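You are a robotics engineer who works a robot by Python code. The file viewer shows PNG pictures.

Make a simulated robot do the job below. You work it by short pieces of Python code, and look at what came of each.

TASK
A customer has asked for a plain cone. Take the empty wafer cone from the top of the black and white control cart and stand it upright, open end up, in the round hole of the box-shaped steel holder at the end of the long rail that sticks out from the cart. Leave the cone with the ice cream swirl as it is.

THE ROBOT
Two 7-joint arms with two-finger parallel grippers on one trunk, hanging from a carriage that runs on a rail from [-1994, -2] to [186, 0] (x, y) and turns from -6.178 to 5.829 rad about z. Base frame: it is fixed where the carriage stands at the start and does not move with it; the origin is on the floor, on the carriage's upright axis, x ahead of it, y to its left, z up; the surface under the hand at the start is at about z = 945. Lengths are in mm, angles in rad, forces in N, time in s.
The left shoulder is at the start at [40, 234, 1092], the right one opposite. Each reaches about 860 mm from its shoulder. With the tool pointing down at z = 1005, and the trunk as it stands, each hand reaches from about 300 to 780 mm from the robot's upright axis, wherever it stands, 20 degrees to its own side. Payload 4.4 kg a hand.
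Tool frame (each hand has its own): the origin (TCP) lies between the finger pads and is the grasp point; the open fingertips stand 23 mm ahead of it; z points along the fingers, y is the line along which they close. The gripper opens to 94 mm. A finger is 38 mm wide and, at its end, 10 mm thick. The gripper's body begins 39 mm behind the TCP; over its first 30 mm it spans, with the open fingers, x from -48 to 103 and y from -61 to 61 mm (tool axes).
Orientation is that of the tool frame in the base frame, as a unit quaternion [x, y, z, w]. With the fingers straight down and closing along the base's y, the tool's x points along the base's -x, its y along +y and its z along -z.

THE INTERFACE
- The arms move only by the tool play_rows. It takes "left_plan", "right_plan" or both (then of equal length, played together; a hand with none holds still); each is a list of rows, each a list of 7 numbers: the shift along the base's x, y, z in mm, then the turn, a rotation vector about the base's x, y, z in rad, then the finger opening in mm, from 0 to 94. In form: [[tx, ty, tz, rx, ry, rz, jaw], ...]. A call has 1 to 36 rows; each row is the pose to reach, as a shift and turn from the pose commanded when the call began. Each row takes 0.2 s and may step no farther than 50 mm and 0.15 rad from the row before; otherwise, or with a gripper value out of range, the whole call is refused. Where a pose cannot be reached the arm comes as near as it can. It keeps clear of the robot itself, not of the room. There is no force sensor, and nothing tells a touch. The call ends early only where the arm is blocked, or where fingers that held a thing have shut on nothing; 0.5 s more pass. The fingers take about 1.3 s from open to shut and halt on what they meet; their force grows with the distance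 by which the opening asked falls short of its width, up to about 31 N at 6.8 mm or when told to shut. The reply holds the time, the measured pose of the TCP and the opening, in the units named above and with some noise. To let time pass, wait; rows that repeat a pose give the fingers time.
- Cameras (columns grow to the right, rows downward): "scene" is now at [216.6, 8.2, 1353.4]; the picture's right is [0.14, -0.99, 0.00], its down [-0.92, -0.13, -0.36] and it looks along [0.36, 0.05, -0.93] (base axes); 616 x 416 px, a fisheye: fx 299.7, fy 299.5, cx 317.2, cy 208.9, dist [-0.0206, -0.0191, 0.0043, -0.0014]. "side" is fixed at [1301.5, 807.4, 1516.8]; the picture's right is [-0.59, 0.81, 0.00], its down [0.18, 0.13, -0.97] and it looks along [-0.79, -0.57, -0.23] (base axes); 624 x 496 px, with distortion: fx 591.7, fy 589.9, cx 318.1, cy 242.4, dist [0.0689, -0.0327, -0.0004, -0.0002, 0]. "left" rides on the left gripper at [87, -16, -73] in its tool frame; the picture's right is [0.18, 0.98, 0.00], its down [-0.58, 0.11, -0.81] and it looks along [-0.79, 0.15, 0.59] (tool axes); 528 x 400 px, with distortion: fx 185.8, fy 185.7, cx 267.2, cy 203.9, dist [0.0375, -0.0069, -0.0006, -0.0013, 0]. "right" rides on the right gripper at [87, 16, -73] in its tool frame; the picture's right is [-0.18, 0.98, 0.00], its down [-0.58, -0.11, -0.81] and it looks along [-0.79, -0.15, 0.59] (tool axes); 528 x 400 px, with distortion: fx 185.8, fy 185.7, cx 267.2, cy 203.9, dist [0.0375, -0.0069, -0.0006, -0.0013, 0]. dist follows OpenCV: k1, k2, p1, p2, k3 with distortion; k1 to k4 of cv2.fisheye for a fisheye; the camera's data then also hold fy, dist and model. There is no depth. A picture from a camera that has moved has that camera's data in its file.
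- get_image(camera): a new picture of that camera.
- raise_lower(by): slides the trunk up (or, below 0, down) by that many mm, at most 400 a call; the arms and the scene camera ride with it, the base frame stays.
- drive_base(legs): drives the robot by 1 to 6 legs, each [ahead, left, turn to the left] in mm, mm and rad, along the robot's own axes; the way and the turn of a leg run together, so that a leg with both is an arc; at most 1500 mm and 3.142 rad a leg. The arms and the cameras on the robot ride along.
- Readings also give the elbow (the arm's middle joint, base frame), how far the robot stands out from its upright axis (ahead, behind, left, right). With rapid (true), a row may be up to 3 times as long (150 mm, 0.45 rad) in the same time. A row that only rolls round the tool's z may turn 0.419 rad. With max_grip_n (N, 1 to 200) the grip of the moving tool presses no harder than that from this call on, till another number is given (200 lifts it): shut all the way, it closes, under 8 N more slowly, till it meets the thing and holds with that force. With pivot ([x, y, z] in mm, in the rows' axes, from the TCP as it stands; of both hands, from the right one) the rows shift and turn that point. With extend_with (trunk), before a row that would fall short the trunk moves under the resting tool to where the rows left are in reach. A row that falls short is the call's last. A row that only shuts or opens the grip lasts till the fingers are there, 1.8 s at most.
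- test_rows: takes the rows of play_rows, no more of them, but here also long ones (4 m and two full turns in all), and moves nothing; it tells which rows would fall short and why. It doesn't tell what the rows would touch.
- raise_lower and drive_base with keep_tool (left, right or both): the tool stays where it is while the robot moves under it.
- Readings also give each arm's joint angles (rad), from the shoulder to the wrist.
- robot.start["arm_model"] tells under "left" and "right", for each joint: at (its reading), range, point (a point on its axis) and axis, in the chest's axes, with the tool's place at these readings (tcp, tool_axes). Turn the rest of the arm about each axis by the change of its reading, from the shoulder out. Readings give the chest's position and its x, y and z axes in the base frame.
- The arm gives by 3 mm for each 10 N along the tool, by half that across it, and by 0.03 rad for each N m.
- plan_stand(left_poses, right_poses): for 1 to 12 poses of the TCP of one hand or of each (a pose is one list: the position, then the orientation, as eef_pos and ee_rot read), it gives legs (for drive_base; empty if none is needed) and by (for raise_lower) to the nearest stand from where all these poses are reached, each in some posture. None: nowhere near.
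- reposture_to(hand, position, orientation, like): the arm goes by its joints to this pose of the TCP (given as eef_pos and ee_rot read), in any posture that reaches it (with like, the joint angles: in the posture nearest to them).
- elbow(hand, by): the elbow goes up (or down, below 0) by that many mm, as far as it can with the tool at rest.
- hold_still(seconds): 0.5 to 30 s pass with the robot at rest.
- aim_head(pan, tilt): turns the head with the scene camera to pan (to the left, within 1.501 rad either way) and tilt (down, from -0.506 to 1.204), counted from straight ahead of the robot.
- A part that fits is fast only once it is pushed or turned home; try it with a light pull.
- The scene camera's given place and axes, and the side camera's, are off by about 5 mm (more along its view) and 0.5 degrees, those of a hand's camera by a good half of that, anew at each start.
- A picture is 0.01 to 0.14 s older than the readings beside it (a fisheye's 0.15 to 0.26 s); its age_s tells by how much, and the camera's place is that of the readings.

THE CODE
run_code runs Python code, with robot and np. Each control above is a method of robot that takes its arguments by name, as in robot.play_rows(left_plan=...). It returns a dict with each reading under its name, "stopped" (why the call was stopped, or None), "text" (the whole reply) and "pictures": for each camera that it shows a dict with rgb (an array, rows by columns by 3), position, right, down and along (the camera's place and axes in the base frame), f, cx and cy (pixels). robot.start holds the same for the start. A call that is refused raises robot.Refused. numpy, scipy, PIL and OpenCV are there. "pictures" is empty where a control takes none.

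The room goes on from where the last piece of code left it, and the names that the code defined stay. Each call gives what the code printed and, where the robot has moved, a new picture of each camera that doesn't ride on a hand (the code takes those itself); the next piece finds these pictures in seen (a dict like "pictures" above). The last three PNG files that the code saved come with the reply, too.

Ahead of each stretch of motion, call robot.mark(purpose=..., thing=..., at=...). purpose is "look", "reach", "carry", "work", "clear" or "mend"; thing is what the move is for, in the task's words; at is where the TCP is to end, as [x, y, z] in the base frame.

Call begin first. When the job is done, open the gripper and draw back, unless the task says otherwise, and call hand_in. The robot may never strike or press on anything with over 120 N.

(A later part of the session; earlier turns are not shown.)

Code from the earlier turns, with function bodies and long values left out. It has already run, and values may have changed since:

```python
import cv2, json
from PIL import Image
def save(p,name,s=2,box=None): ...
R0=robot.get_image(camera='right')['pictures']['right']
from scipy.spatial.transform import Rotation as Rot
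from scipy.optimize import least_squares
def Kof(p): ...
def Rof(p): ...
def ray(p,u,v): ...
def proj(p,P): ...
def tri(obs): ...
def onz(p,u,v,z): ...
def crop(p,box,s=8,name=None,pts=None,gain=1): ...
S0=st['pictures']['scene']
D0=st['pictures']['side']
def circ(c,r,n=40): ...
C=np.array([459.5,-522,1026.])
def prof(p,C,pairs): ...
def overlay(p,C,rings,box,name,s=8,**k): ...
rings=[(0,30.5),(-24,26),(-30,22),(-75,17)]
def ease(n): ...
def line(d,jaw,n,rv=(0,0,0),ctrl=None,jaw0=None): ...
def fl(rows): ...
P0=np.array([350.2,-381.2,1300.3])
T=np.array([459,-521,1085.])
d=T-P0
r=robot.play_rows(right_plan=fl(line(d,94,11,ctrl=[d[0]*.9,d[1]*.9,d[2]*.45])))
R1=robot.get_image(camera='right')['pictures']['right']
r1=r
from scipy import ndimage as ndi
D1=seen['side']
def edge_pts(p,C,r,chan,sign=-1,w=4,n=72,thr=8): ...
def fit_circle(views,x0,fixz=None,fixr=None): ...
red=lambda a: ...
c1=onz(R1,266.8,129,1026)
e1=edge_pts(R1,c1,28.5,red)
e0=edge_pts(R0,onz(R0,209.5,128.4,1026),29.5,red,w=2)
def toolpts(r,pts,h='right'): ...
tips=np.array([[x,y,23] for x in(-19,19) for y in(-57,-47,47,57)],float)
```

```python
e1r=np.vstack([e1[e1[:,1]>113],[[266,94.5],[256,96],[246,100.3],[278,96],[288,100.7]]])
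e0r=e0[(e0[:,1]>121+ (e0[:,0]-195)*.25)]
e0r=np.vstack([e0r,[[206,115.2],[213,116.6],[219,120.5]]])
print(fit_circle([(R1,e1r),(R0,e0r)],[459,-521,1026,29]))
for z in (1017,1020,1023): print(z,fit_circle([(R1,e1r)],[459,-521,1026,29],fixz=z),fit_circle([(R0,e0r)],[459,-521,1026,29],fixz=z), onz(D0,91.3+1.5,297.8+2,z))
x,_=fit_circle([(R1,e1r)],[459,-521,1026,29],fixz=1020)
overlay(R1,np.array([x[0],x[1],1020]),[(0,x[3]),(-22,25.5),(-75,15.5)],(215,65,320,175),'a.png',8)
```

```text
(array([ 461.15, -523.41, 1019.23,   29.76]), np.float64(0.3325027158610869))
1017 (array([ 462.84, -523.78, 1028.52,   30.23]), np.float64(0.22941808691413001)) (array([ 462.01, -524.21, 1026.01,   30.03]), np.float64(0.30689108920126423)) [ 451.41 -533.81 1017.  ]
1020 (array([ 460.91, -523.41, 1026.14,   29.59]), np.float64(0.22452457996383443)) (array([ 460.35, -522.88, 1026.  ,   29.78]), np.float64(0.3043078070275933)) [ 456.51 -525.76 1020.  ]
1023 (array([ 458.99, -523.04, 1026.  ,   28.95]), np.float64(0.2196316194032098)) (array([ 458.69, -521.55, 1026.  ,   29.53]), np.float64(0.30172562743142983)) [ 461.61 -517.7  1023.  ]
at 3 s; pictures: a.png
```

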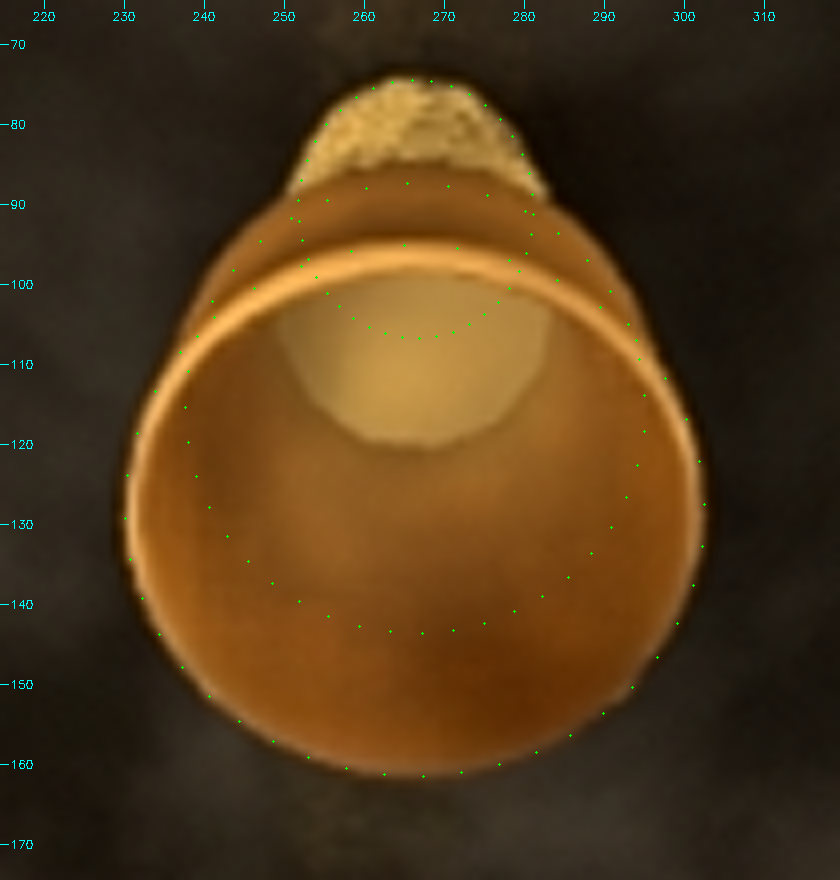

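```python
robot.mark(purpose='reach',thing='empty wafer cone',at=[460.5,-523,1027])
d=np.array([2,-2.7,-58.3])
rows=line(d,76,6,ctrl=[2,-2.7,-25],jaw0=94)+[[*d,0,0,0,0]]
r=robot.play_rows(right_plan=fl(rows),max_grip_n=4)
print(r['text']);r2=r
R2=robot.get_image(camera='right')['pictures']['right']
save(R2,'r.png')
D2=robot.get_image(camera='side')['pictures']['side']
crop(D2,(55,240,135,335),9,'c.png',gain=1.5)
```

```text
clock: 6.0
left_eef_pos: [448.1, -31.5, 1292.2]
left_ee_rot: [0.0, 1.0, 0.0, 0.0]
left_finger_gap: 94.4
left_joint angles: [2.145, 0.099, -1.316, 1.239, 2.059, -2.011, 1.328]
left_elbow: [349.5, 242.6, 1303.2]
right_eef_pos: [461.4, -522.0, 1027.9]
right_ee_rot: [-0.001, 1.0, 0.0, -0.002]
right_finger_gap: 55.3
right_joint angles: [-0.419, 2.056, 0.272, 1.658, 2.004, -1.361, 0.206]
right_elbow: [141.3, -561.8, 1244.0]
right joints allow a turn about the tool's z of: [3.142, -3.142]
trunk travel left (down, up): [-229.0, 541.0]
robot x, y, heading: [-0.2, -2.6, -0.002]
stands out: [509.0, 94.0, 318.0, 637.0]
chest position: [0.0, -0.5, 1091.1]
chest axes: [[1.0, 0.0, 0.0], [0.0, 1.0, 0.0], [0.0, 0.0, 1.0]]
head pan, tilt: [0.143, 1.201]
at 6 s; pictures: scene, side, r.png, c.png
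```

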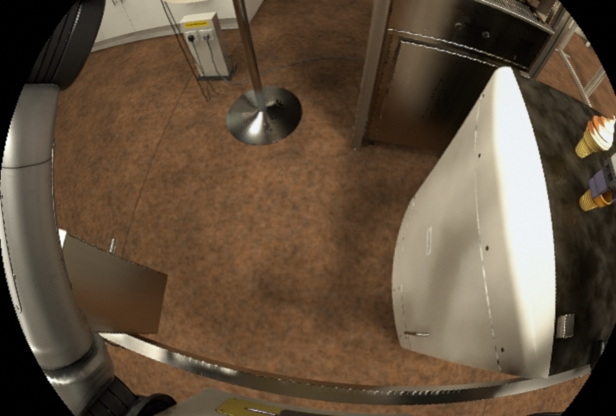

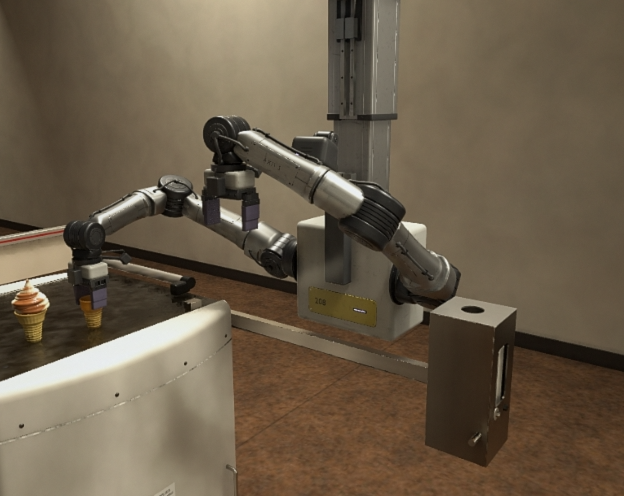

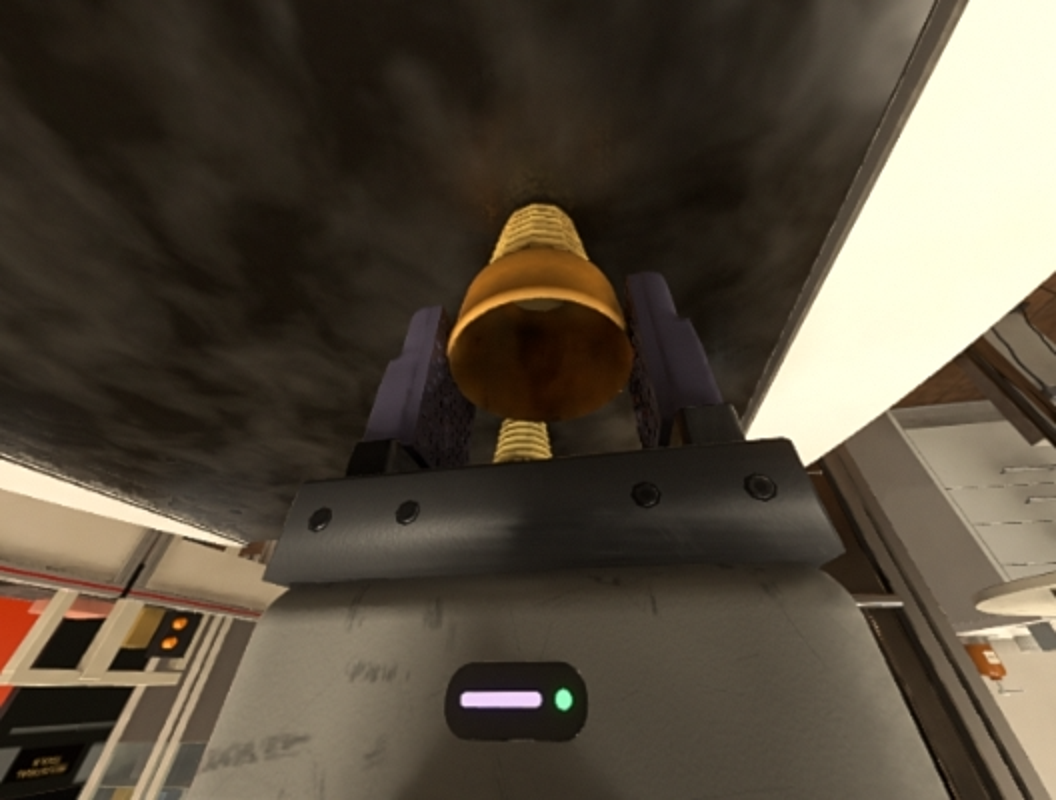

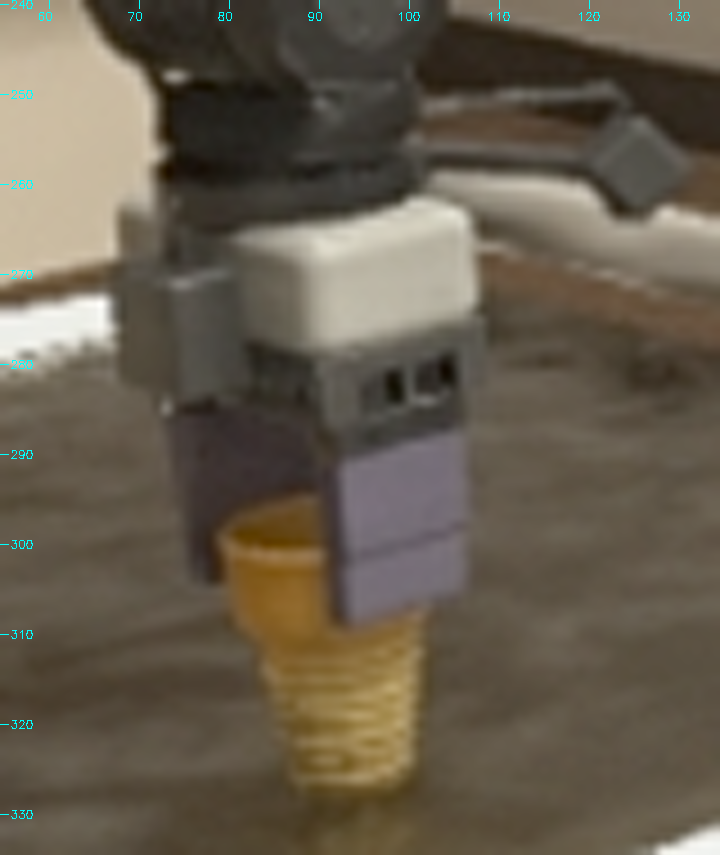

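```python
H=np.array([175,383,1100.])
cur=np.array(r2['right_eef_pos'])
for th in (70,80,90,100):
    h=Rot.from_euler('z',-th,degrees=True).apply(H)
    d=h-cur
    print(th,h,robot.test_rows(right_plan=fl([[d[0],d[1],-15,0,0,0,0],[d[0],d[1],-100,0,0,0,0],[d[0],d[1],10,0,0,0,0]]))['text'])
e2=edge_pts(R2,np.array([461,-523,1020.]),29.5,red,w=3,thr=4)
overlay(R2,np.array([461,-523,1020]),[(0,29.5),(-22,26),(-75,15.5)],(205,90,335,220),'a.png',7,gain=1.6)
```

```text
70 [ 419.76  -33.45 1100.  ] right hand would fall short: row 1, 2, 3 (row 1: joint 1, 2 at its end (1 is at the shoulder); short by 65.0 mm and 0.0 rad; another posture of the arm reaches the last pose; with extend_with the robot looks for a place from which the rows are in reach)
80 [ 407.57 -105.83 1100.  ] right hand would fall short: row 2 (row 2: joint 1, 2 at its end (1 is at the shoulder); short by 28.0 mm and 0.0 rad; another posture of the arm reaches the last pose; with extend_with the robot looks for a place from which the rows are in reach)
90 [ 383. -175. 1100.] every row is in reach
100 [ 346.79 -238.85 1100.  ] every row is in reach
at 6 s; pictures: scene, side, a.png
```

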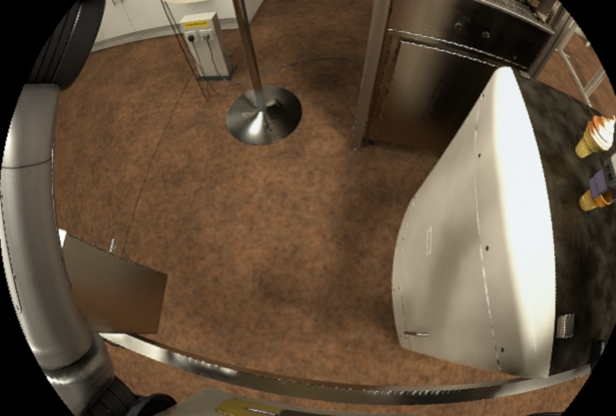

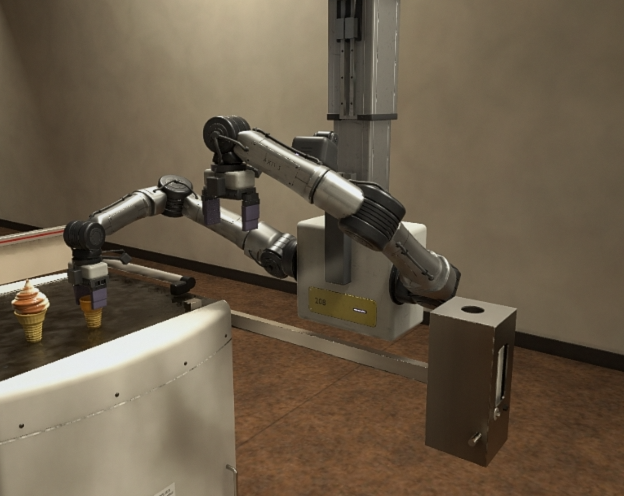

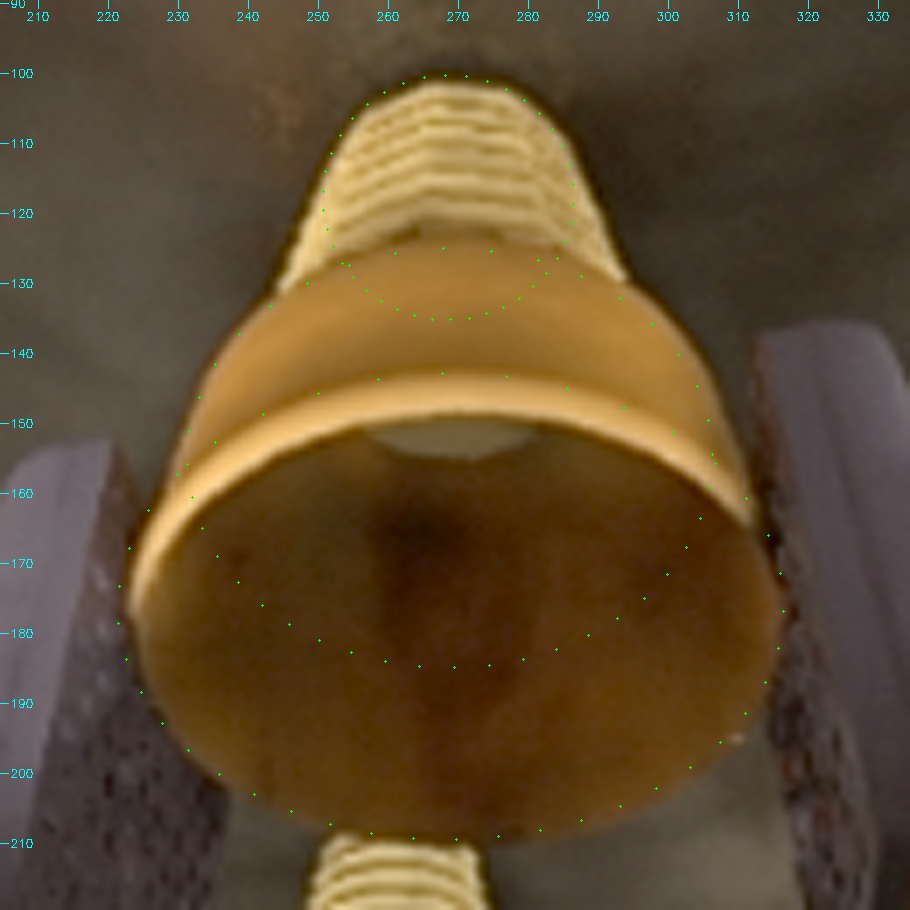

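```python
print('pole base',onz(S0,263,118,10),'machine corner',onz(S0,357,148,0))
print('table edge via R0/R1',tri([(R0,430,229.5),(R1,477.5,287)]))
for z in (900,1000,1100): print(z,onz(S0,195,2,z),onz(R0,480,210,z),onz(R0,525,203,z))
for th in (90,95,100):
    h=Rot.from_euler('z',-th,degrees=True).apply(H)
    for off in ([-20,20,0],[-20,-20,0]):
        d=h-cur+off
        print(th,off,robot.test_rows(right_plan=fl([[d[0],d[1],-15,0,0,0,0],[d[0],d[1],-105,0,0,0,0],[d[0],d[1],10,0,0,0,0]]))['text'])
```

```text
pole base [1243.81  471.83   10.  ] machine corner [1116.49  -77.87    0.  ]
table edge via R0/R1 (array([1149.68,  133.52,  989.46]), [array([-18.5,   7.5]), array([28.9, -6.8])])
900 [1074.89  549.99  900.  ] [1117.21  424.08  900.  ] [1091.79  564.77  900.  ]
1000 [ 885.59  430.5  1000.  ] [ 937.38  257.47 1000.  ] [ 917.32  368.49 1000.  ]
1100 [ 696.29  311.   1100.  ] [ 757.54   90.87 1100.  ] [ 742.84  172.21 1100.  ]
90 [-20, 20, 0] every row is in reach
90 [-20, -20, 0] every row is in reach
95 [-20, 20, 0] every row is in reach
95 [-20, -20, 0] every row is in reach
100 [-20, 20, 0] every row is in reach
100 [-20, -20, 0] every row is in reach
at 6 s; pictures: scene, side
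```

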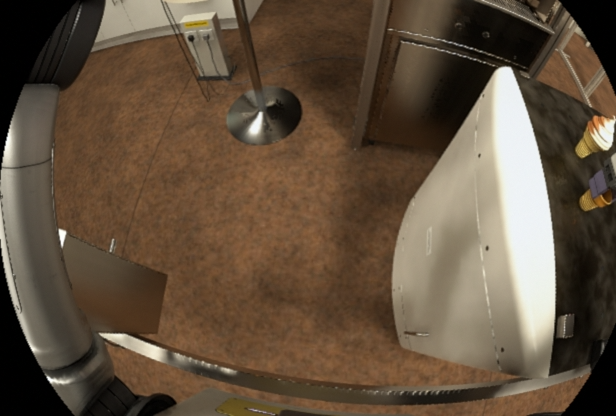

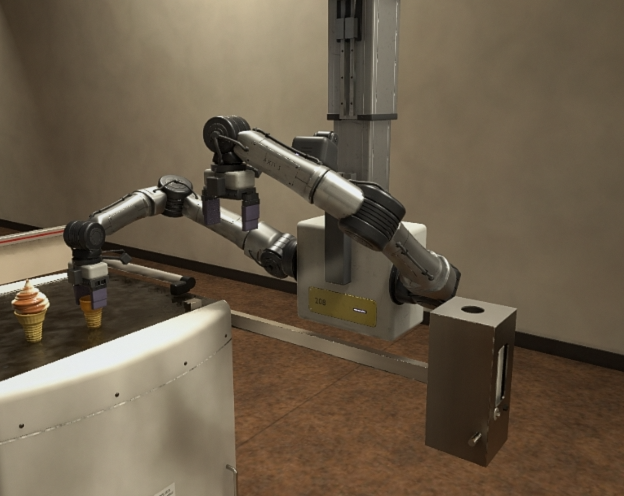

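```python
robot.mark(purpose='carry',thing='empty wafer cone',at=[175,383,1135])
r=robot.raise_lower(by=200);print(r['text']);r3=r
R3=robot.get_image(camera='right')['pictures']['right']
save(R3,'r.png')
```

```text
clock: 9.1
left_eef_pos: [447.4, -31.1, 1492.0]
left_ee_rot: [0.0, 1.0, 0.0, 0.0]
left_finger_gap: 94.4
left_joint angles: [2.145, 0.099, -1.314, 1.239, 2.059, -2.011, 1.328]
left_elbow: [350.0, 240.8, 1499.8]
right_eef_pos: [460.7, -525.2, 1226.5]
right_ee_rot: [-0.001, 1.0, 0.0, -0.002]
right_finger_gap: 55.3
right_joint angles: [-0.417, 2.061, 0.264, 1.656, 2.009, -1.356, 0.202]
right_elbow: [142.8, -561.1, 1445.2]
trunk travel left (down, up): [-429.0, 341.0]
robot x, y, heading: [-0.2, -2.6, -0.002]
stands out: [509.0, 94.0, 318.0, 636.0]
chest position: [-0.1, 0.0, 1290.6]
chest axes: [[1.0, 0.0, 0.0], [0.0, 1.0, 0.0], [0.0, 0.0, 1.0]]
head pan, tilt: [0.143, 1.201]
at 9 s; pictures: scene, side, r.png
```

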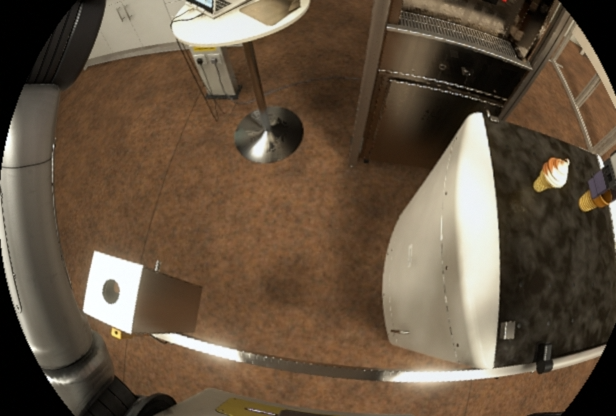

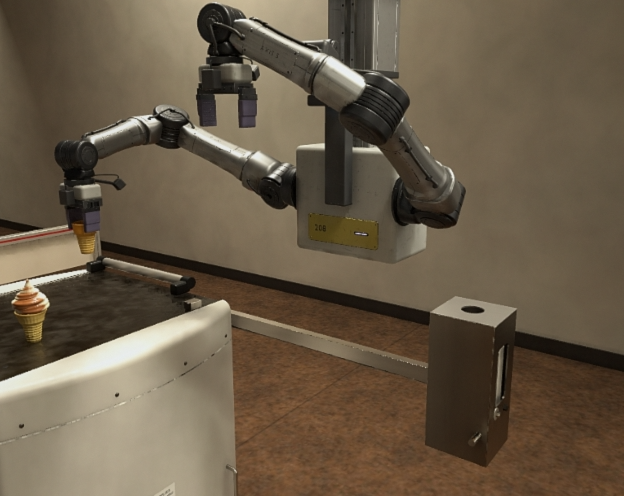

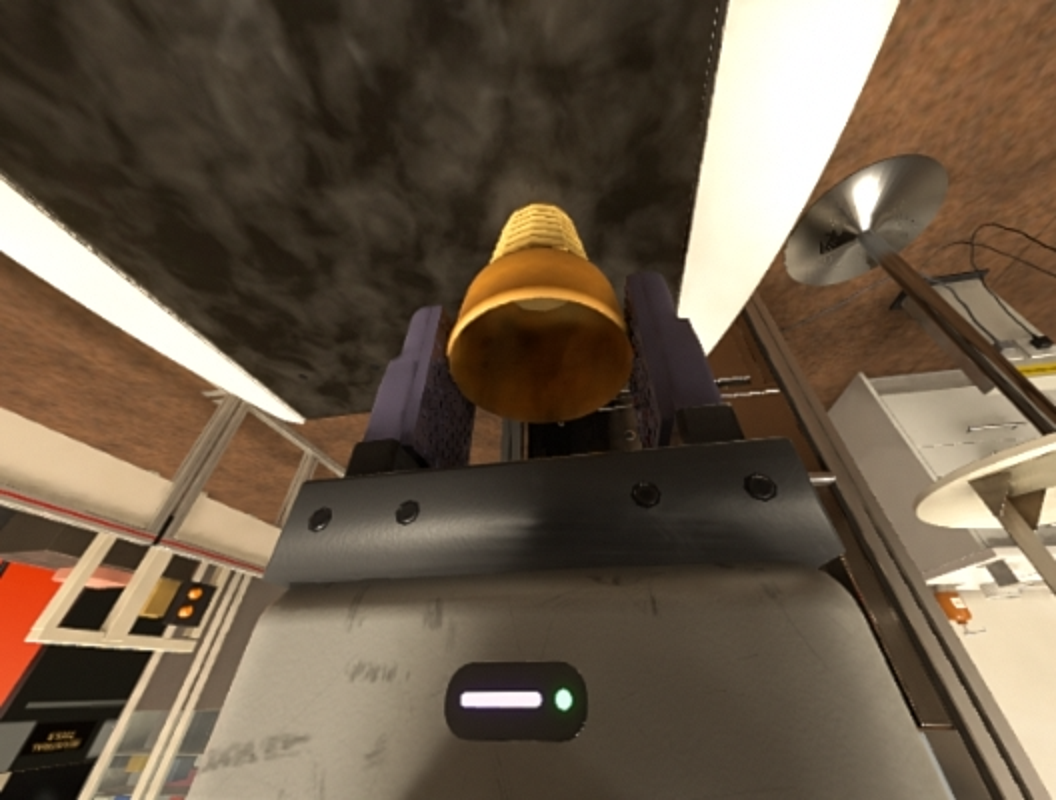

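```python
S3=seen['scene'];D3=seen['side']
pts=np.array([(171,27),(180,40),(200,45.5),(230,45),(270,35),(300,18),(310,3)],float)
for z in (800,900,1000,1050,1100): print(z,fit_circle([(S3,pts)],[1200,450,z,300],fixz=z))
crop(S3,(70,240,170,350),8,'a.png')
print(tri([(S3,111,291.5),(D3,472.3,309)]))
```

```text
800 (array([1531.21,  593.  ,  800.37,  355.61]), np.float64(5.940540426822015))
900 (array([1356.6 ,  515.24,  907.02,  308.32]), np.float64(5.159264692217238))
1000 (array([1182.02,  437.51, 1000.4 ,  261.06]), np.float64(4.3721687085507766))
1050 (array([1094.74,  398.66, 1050.82,  237.45]), np.float64(3.9748444920429833))
1100 (array([1007.47,  359.83, 1100.  ,  213.86]), np.float64(3.5738508959970843))
(array([ 177.59,  380.4 , 1102.2 ]), [array([-1.1,  0.2]), array([-1. ,  0.6])])
at 9 s; pictures: a.png
```

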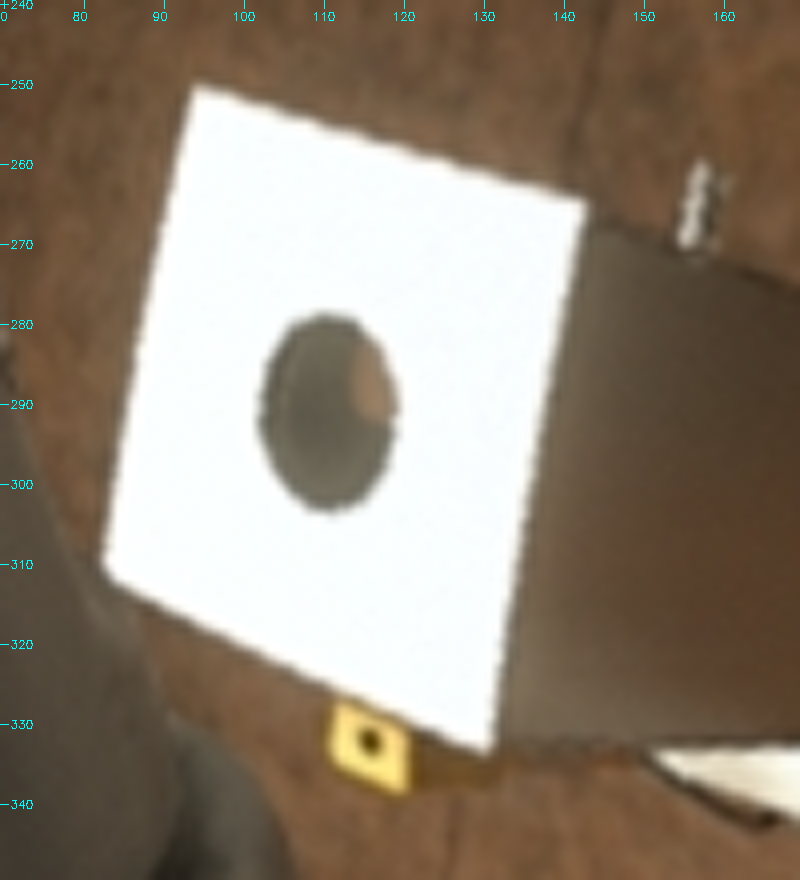

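```python
robot.mark(purpose='carry',thing='empty wafer cone',at=[177,381,1135])
r=robot.drive_base(legs=[[0,0,1.64]]);print(r['text']);r4=r
R4=robot.get_image(camera='right')['pictures']['right']
L4=robot.get_image(camera='left')['pictures']['left']
save(R4,'r.png');save(L4,'l.png')
```

```text
clock: 13.4
left_eef_pos: [-3.8, 448.8, 1491.2]
left_ee_rot: [0.735, -0.678, 0.0, 0.0]
left_finger_gap: 94.4
left_joint angles: [2.145, 0.099, -1.314, 1.239, 2.059, -2.011, 1.328]
left_elbow: [-267.6, 328.5, 1503.1]
right_eef_pos: [484.4, 501.8, 1226.5]
right_ee_rot: [0.736, -0.677, 0.0, -0.002]
right_finger_gap: 54.9
right_joint angles: [-0.414, 2.059, 0.264, 1.658, 2.005, -1.353, 0.204]
right_elbow: [548.4, 187.7, 1444.7]
trunk travel left (down, up): [-428.0, 342.0]
robot x, y, heading: [-2.5, 5.1, 1.651]
stands out: [509.0, 94.0, 318.0, 636.0]
chest position: [-0.1, 0.0, 1290.7]
chest axes: [[-0.0811, 0.9967, 0.0], [-0.9967, -0.0811, 0.0001], [0.0001, 0.0, 1.0]]
head pan, tilt: [0.143, 1.201]
at 13 s; pictures: scene, side, r.png, l.png
```

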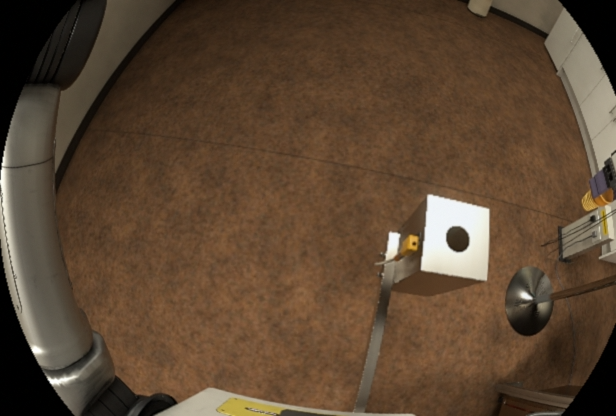

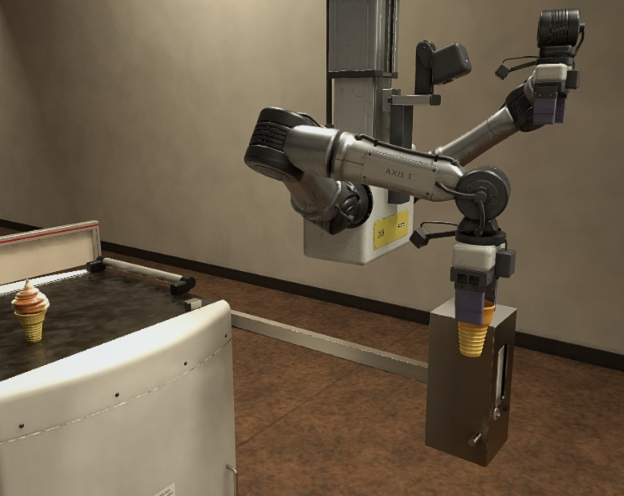

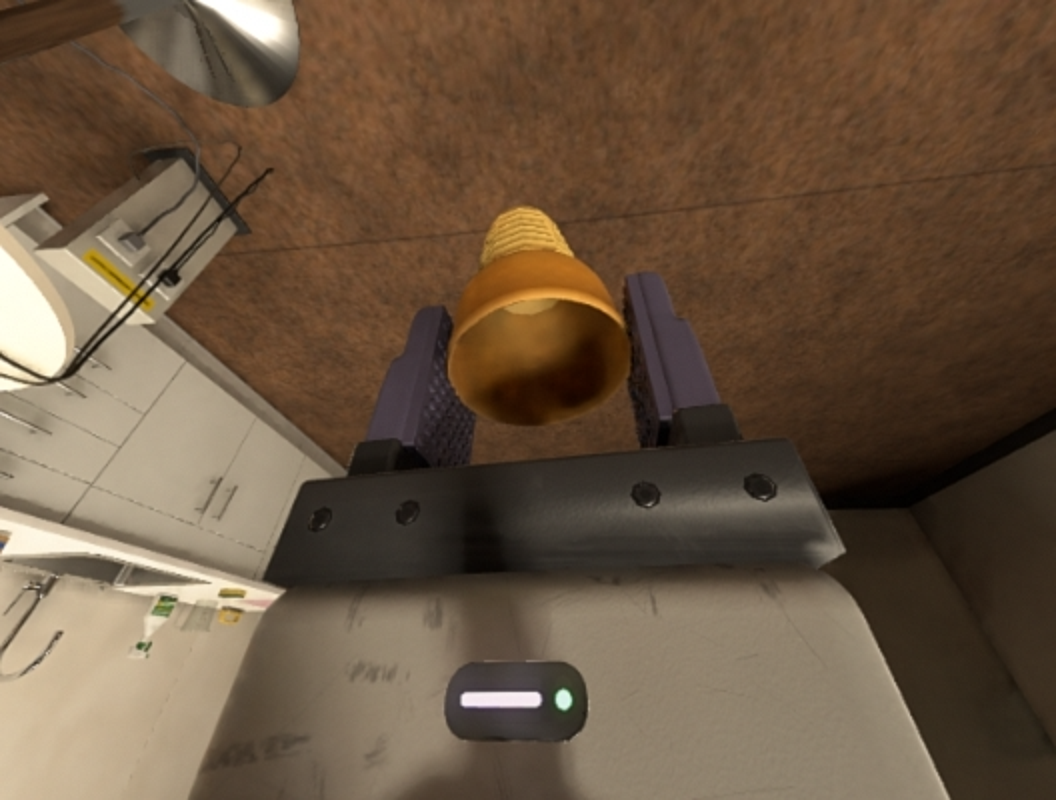

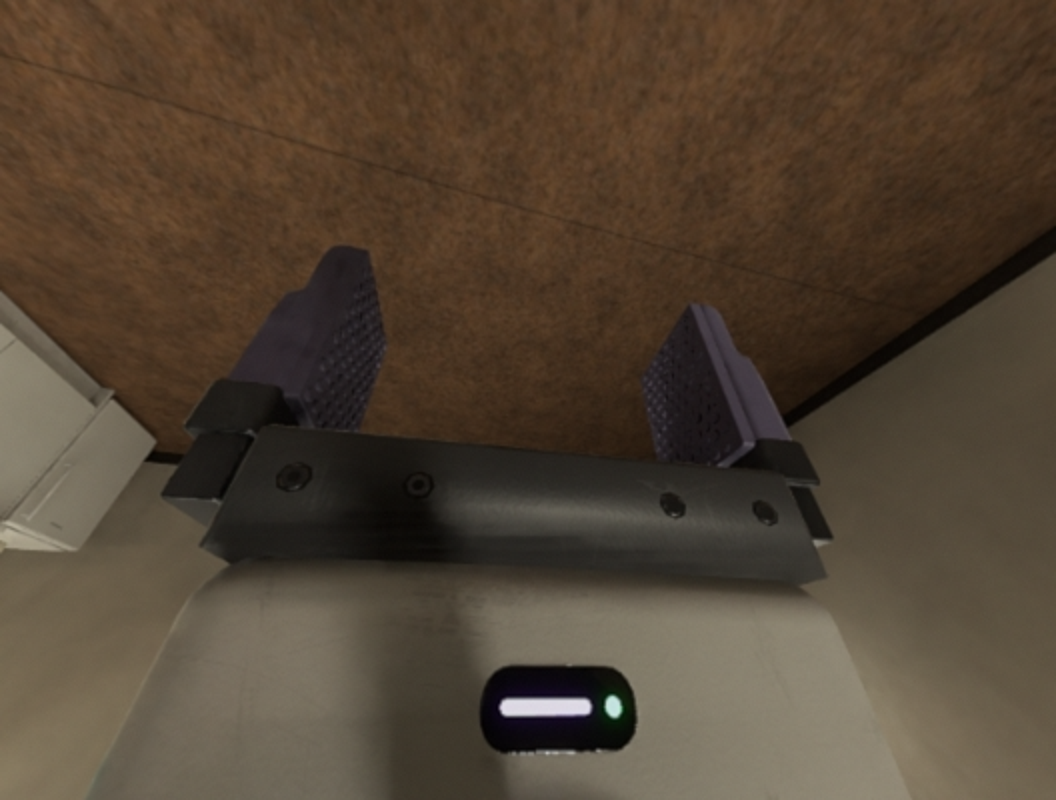

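```python
S4=seen['scene'];D4=seen['side']
crop(D4,(440,270,520,370),9,'a.png',proj(D4,toolpts(r4,np.array([[x,y,23] for x in(-19,19) for y in(-37.5,-27.5)],float))),gain=1.4)
a=crop(R3,(205,90,335,220),5,gain=1.5);b=crop(R4,(205,90,335,220),5,gain=1.5);Image.fromarray(np.hstack([a,b])).save('b.png')
crop(S4,(370,180,500,305),7,'c.png')
print(tri([(S3,110.6,291),(D3,472.3,309),(S4,457.3,238.3)]))
print(tri([(S3,110.6,291),(S4,457.3,238.3)]))
print(S4['position'],S3['position'])
```

```text
(array([ 178.04,  383.09, 1102.61]), [array([-1.8,  0. ]), array([0.2, 0.7]), array([0.1, 2.1])])
(array([ 179.76,  388.16, 1093.93]), [array([-0.7, -0.9]), array([-0.9,  0.8])])
[ -25.8  215.2 1552.8] [ 216.6    8.2 1552.8]
at 13 s; pictures: a.png, b.png, c.png
```

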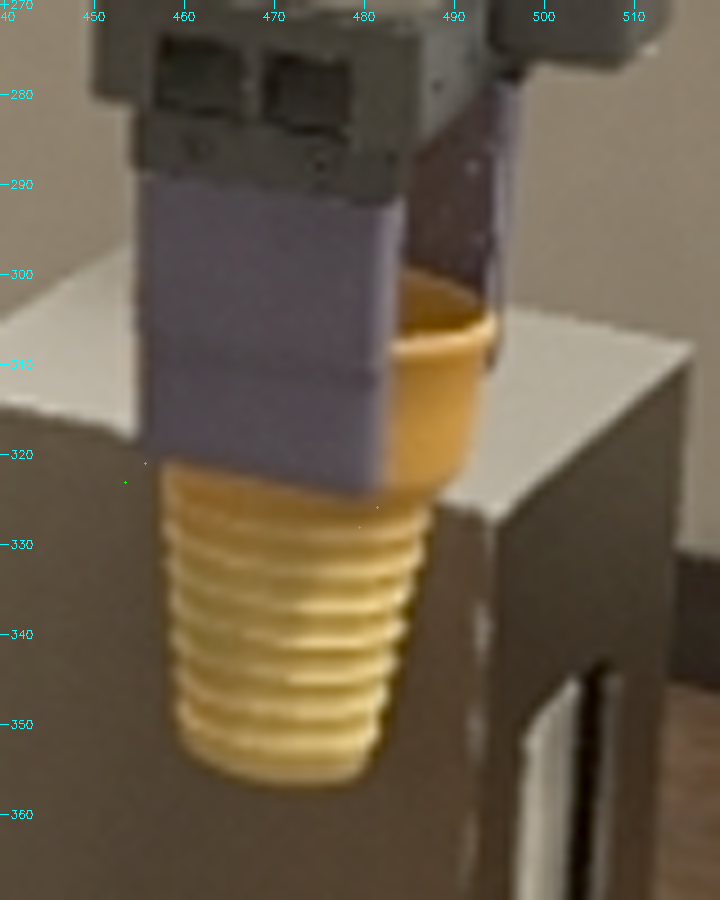

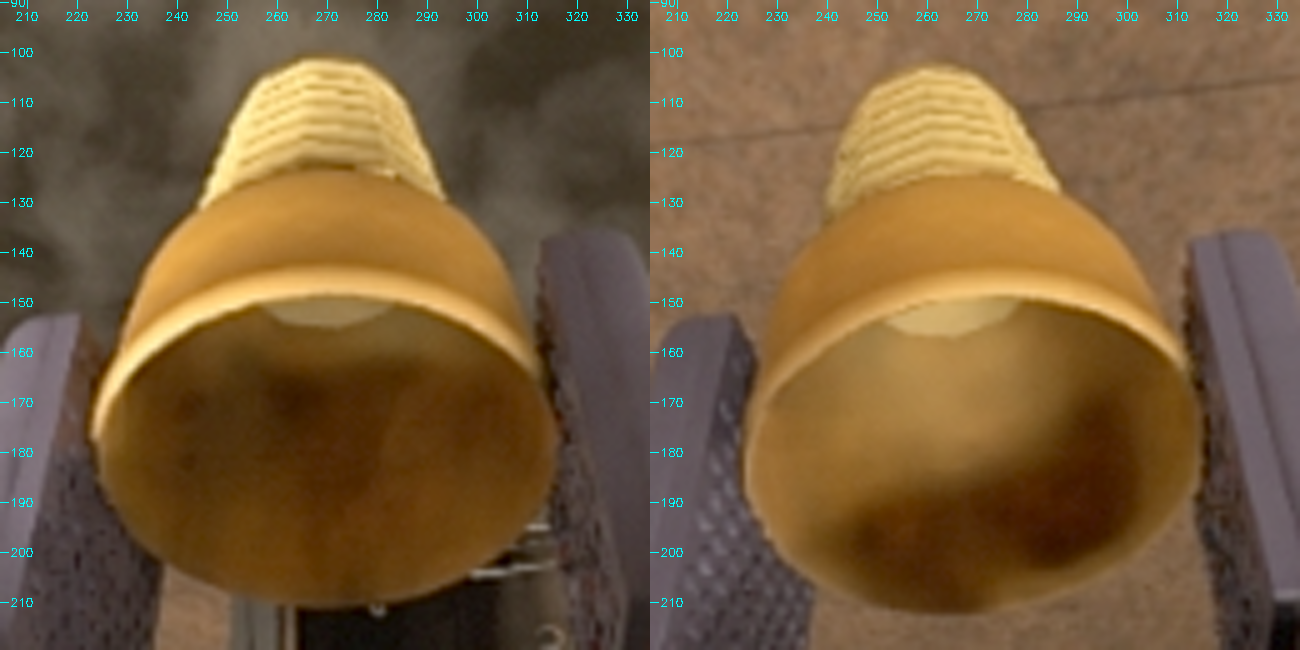

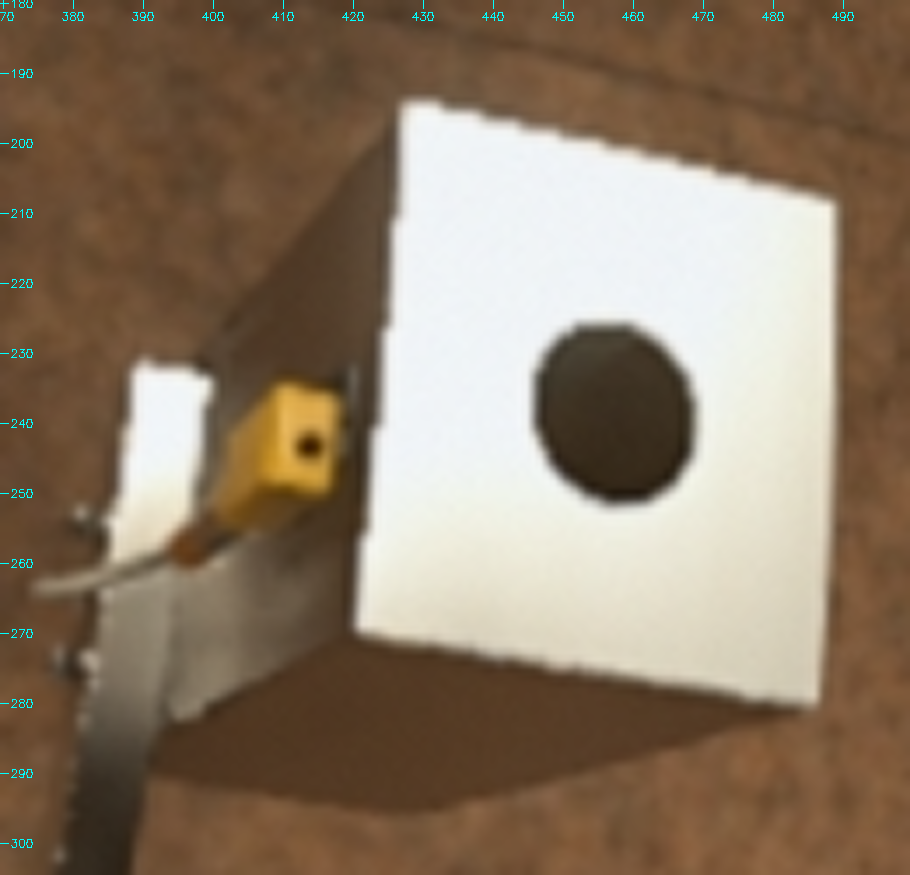

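```python
def tool_cam(p,r):
    Rt=Rot.from_quat(r['right_ee_rot']);q=dict(p);q['position']=Rt.inv().apply(p['position']-np.array(r['right_eef_pos']))
    for k in('right','down','along'): q[k]=Rt.inv().apply(p[k])
    return q
for p,rr in((R1,r1),(R2,r2),(R3,r3),(R4,r4)): print(tool_cam(p,rr)['position'],tool_cam(p,rr)['along']*100)
rings=[(0,28.6),(-22,26.2),(-75,15.2)]
def cone_rings(x,rings=rings,n=72):
    Rr=Rot.from_rotvec([x[3],x[4],0]);return [x[:3]+Rr.apply(circ([0,0,dz],rad,n)) for dz,rad in rings]
def fit_cone(p,groups,x0):
    def f(x):
        res=[]
        for ring,g in zip(cone_rings(x,n=720),groups):
            P=proj(p,ring).astype(np.float32)
            res+=[cv2.pointPolygonTest(P.reshape(-1,1,2),(float(u),float(v)),True) for u,v in g]
        return np.array(res)
    s=least_squares(lambda y:f(x0+(y-1)*[1,1,1,.02,.02]),np.ones(5),diff_step=.05);return x0+(s.x-1)*[1,1,1,.02,.02],np.std(s.fun)
cv=lambda pts,ox=0:[((x-ox)/5+205-.5,y/5+90-.5) for x,y in pts]
g3=[cv([(92,440),(110,510),(170,568),(250,600),(330,609),(420,597),(490,560),(545,490),(325,266),(200,295),(450,290)]),
    cv([(325,170),(250,185),(180,232),(400,180),(470,230),(155,275),(500,275)]),
    cv([(325,57),(262,80),(385,72),(245,110),(410,110)])]
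g4=[cv([(745,470),(770,535),(830,585),(900,608),(970,612),(1060,595),(1130,550),(1185,480),(1201,420),(985,267),(850,305),(1100,283)],650),
    cv([(965,172),(880,188),(810,240),(1030,180),(1100,225),(783,285),(1135,270)],650),
    cv([(935,63),(880,85),(995,80),(862,115),(1022,115)],650)]
x3,e=fit_cone(R3,g3,np.r_[np.array(r3['right_eef_pos'])-[0,0,8],0,0]);print(x3[:3]-r3['right_eef_pos'],np.degrees(x3[3:]),e)
x4,e=fit_cone(R4,g4,np.r_[np.array(r4['right_eef_pos'])-[0,0,8],0,0]);print(x4[:3]-r4['right_eef_pos'],np.degrees(x4[3:]),e)
crop(R4,(205,90,335,220),7,'a.png',proj(R4,np.vstack(cone_rings(x4))),gain=1.5)
crop(D4,(440,270,520,370),9,'b.png',proj(D4,np.vstack(cone_rings(x4)))+[1.3,-3.3],gain=1.4)
```

```text
[ 86.4  13.8 -73.2] [-79.3  -14.76  59.1 ]
[ 86.36  14.27 -72.66] [-79.26 -15.02  59.1 ]
[ 85.66  17.17 -73.06] [-79.32 -14.91  59.04]
[ 87.03  15.01 -74.08] [-79.23 -14.75  59.21]
[-1.76  2.96 -4.51] [ 0.36 -1.24] 0.8018695026403821
[-0.4  -2.76 -4.31] [ 1.63 -4.29] 0.8259219002359718
at 13 s; pictures: a.png, b.png
```

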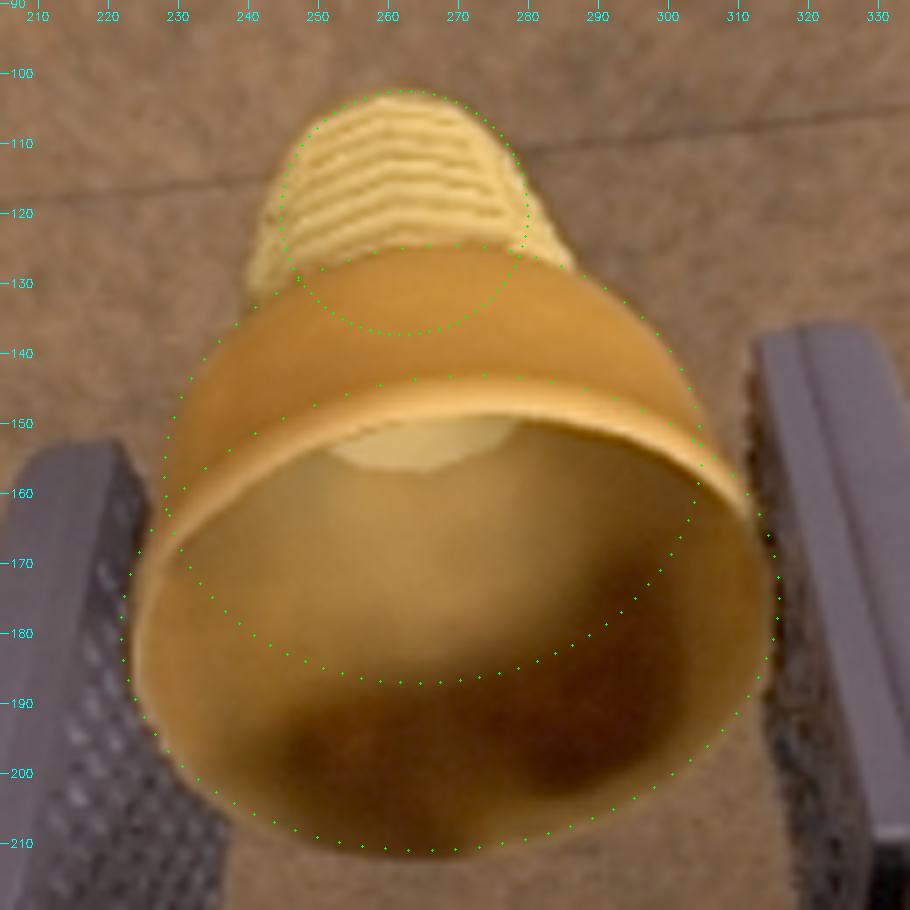

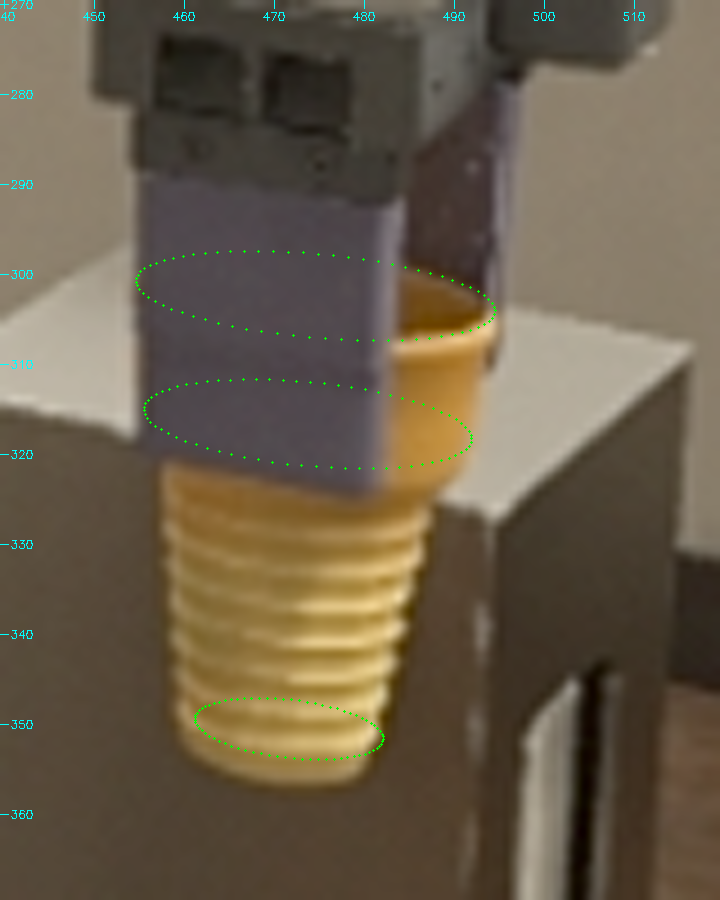

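```python
robot.mark(purpose='carry',thing='empty wafer cone',at=[179,385,1135])
cur=np.array([484.5,501.5,1227.3])
d=np.array([179.5,385.5,1207])-cur
rows=fl(line(d,0,14,rv=[-0.005,0.08,0],ctrl=[d[0]*.6,d[1]*.6,0]))
t=robot.test_rows(right_plan=rows)['text'];print(t)
if 'every row' in t:
    r=robot.play_rows(right_plan=rows);print(r['text']);r5=r
    R5=robot.get_image(camera='right')['pictures']['right'];save(R5,'r.png')
    D5=robot.get_image(camera='side')['pictures']['side'];crop(D5,(420,225,530,335),8,'a.png',gain=1.3)
```

```text
every row is in reach
clock: 16.5
left_eef_pos: [-3.5, 448.7, 1491.2]
left_ee_rot: [0.735, -0.678, 0.0, 0.0]
left_finger_gap: 94.4
left_joint angles: [2.145, 0.099, -1.314, 1.237, 2.059, -2.012, 1.328]
left_elbow: [-267.6, 328.5, 1503.1]
right_eef_pos: [179.7, 386.1, 1207.3]
right_ee_rot: [0.734, -0.678, -0.026, 0.027]
right_finger_gap: 54.9
right_joint angles: [-0.639, 2.36, 0.717, 2.323, 2.021, -1.04, 1.15]
right_elbow: [463.9, 264.3, 1502.7]
right joints allow a turn about the tool's z of: [1.92, -4.189]
trunk travel left (down, up): [-428.0, 342.0]
robot x, y, heading: [-2.5, 5.1, 1.649]
stands out: [495.0, 94.0, 317.0, 565.0]
chest position: [-0.1, -0.1, 1290.6]
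chest axes: [[-0.0806, 0.9967, -0.0001], [-0.9967, -0.0806, 0.0], [0.0, 0.0001, 1.0]]
head pan, tilt: [0.143, 1.201]
at 17 s; pictures: scene, side, r.png, a.png
```

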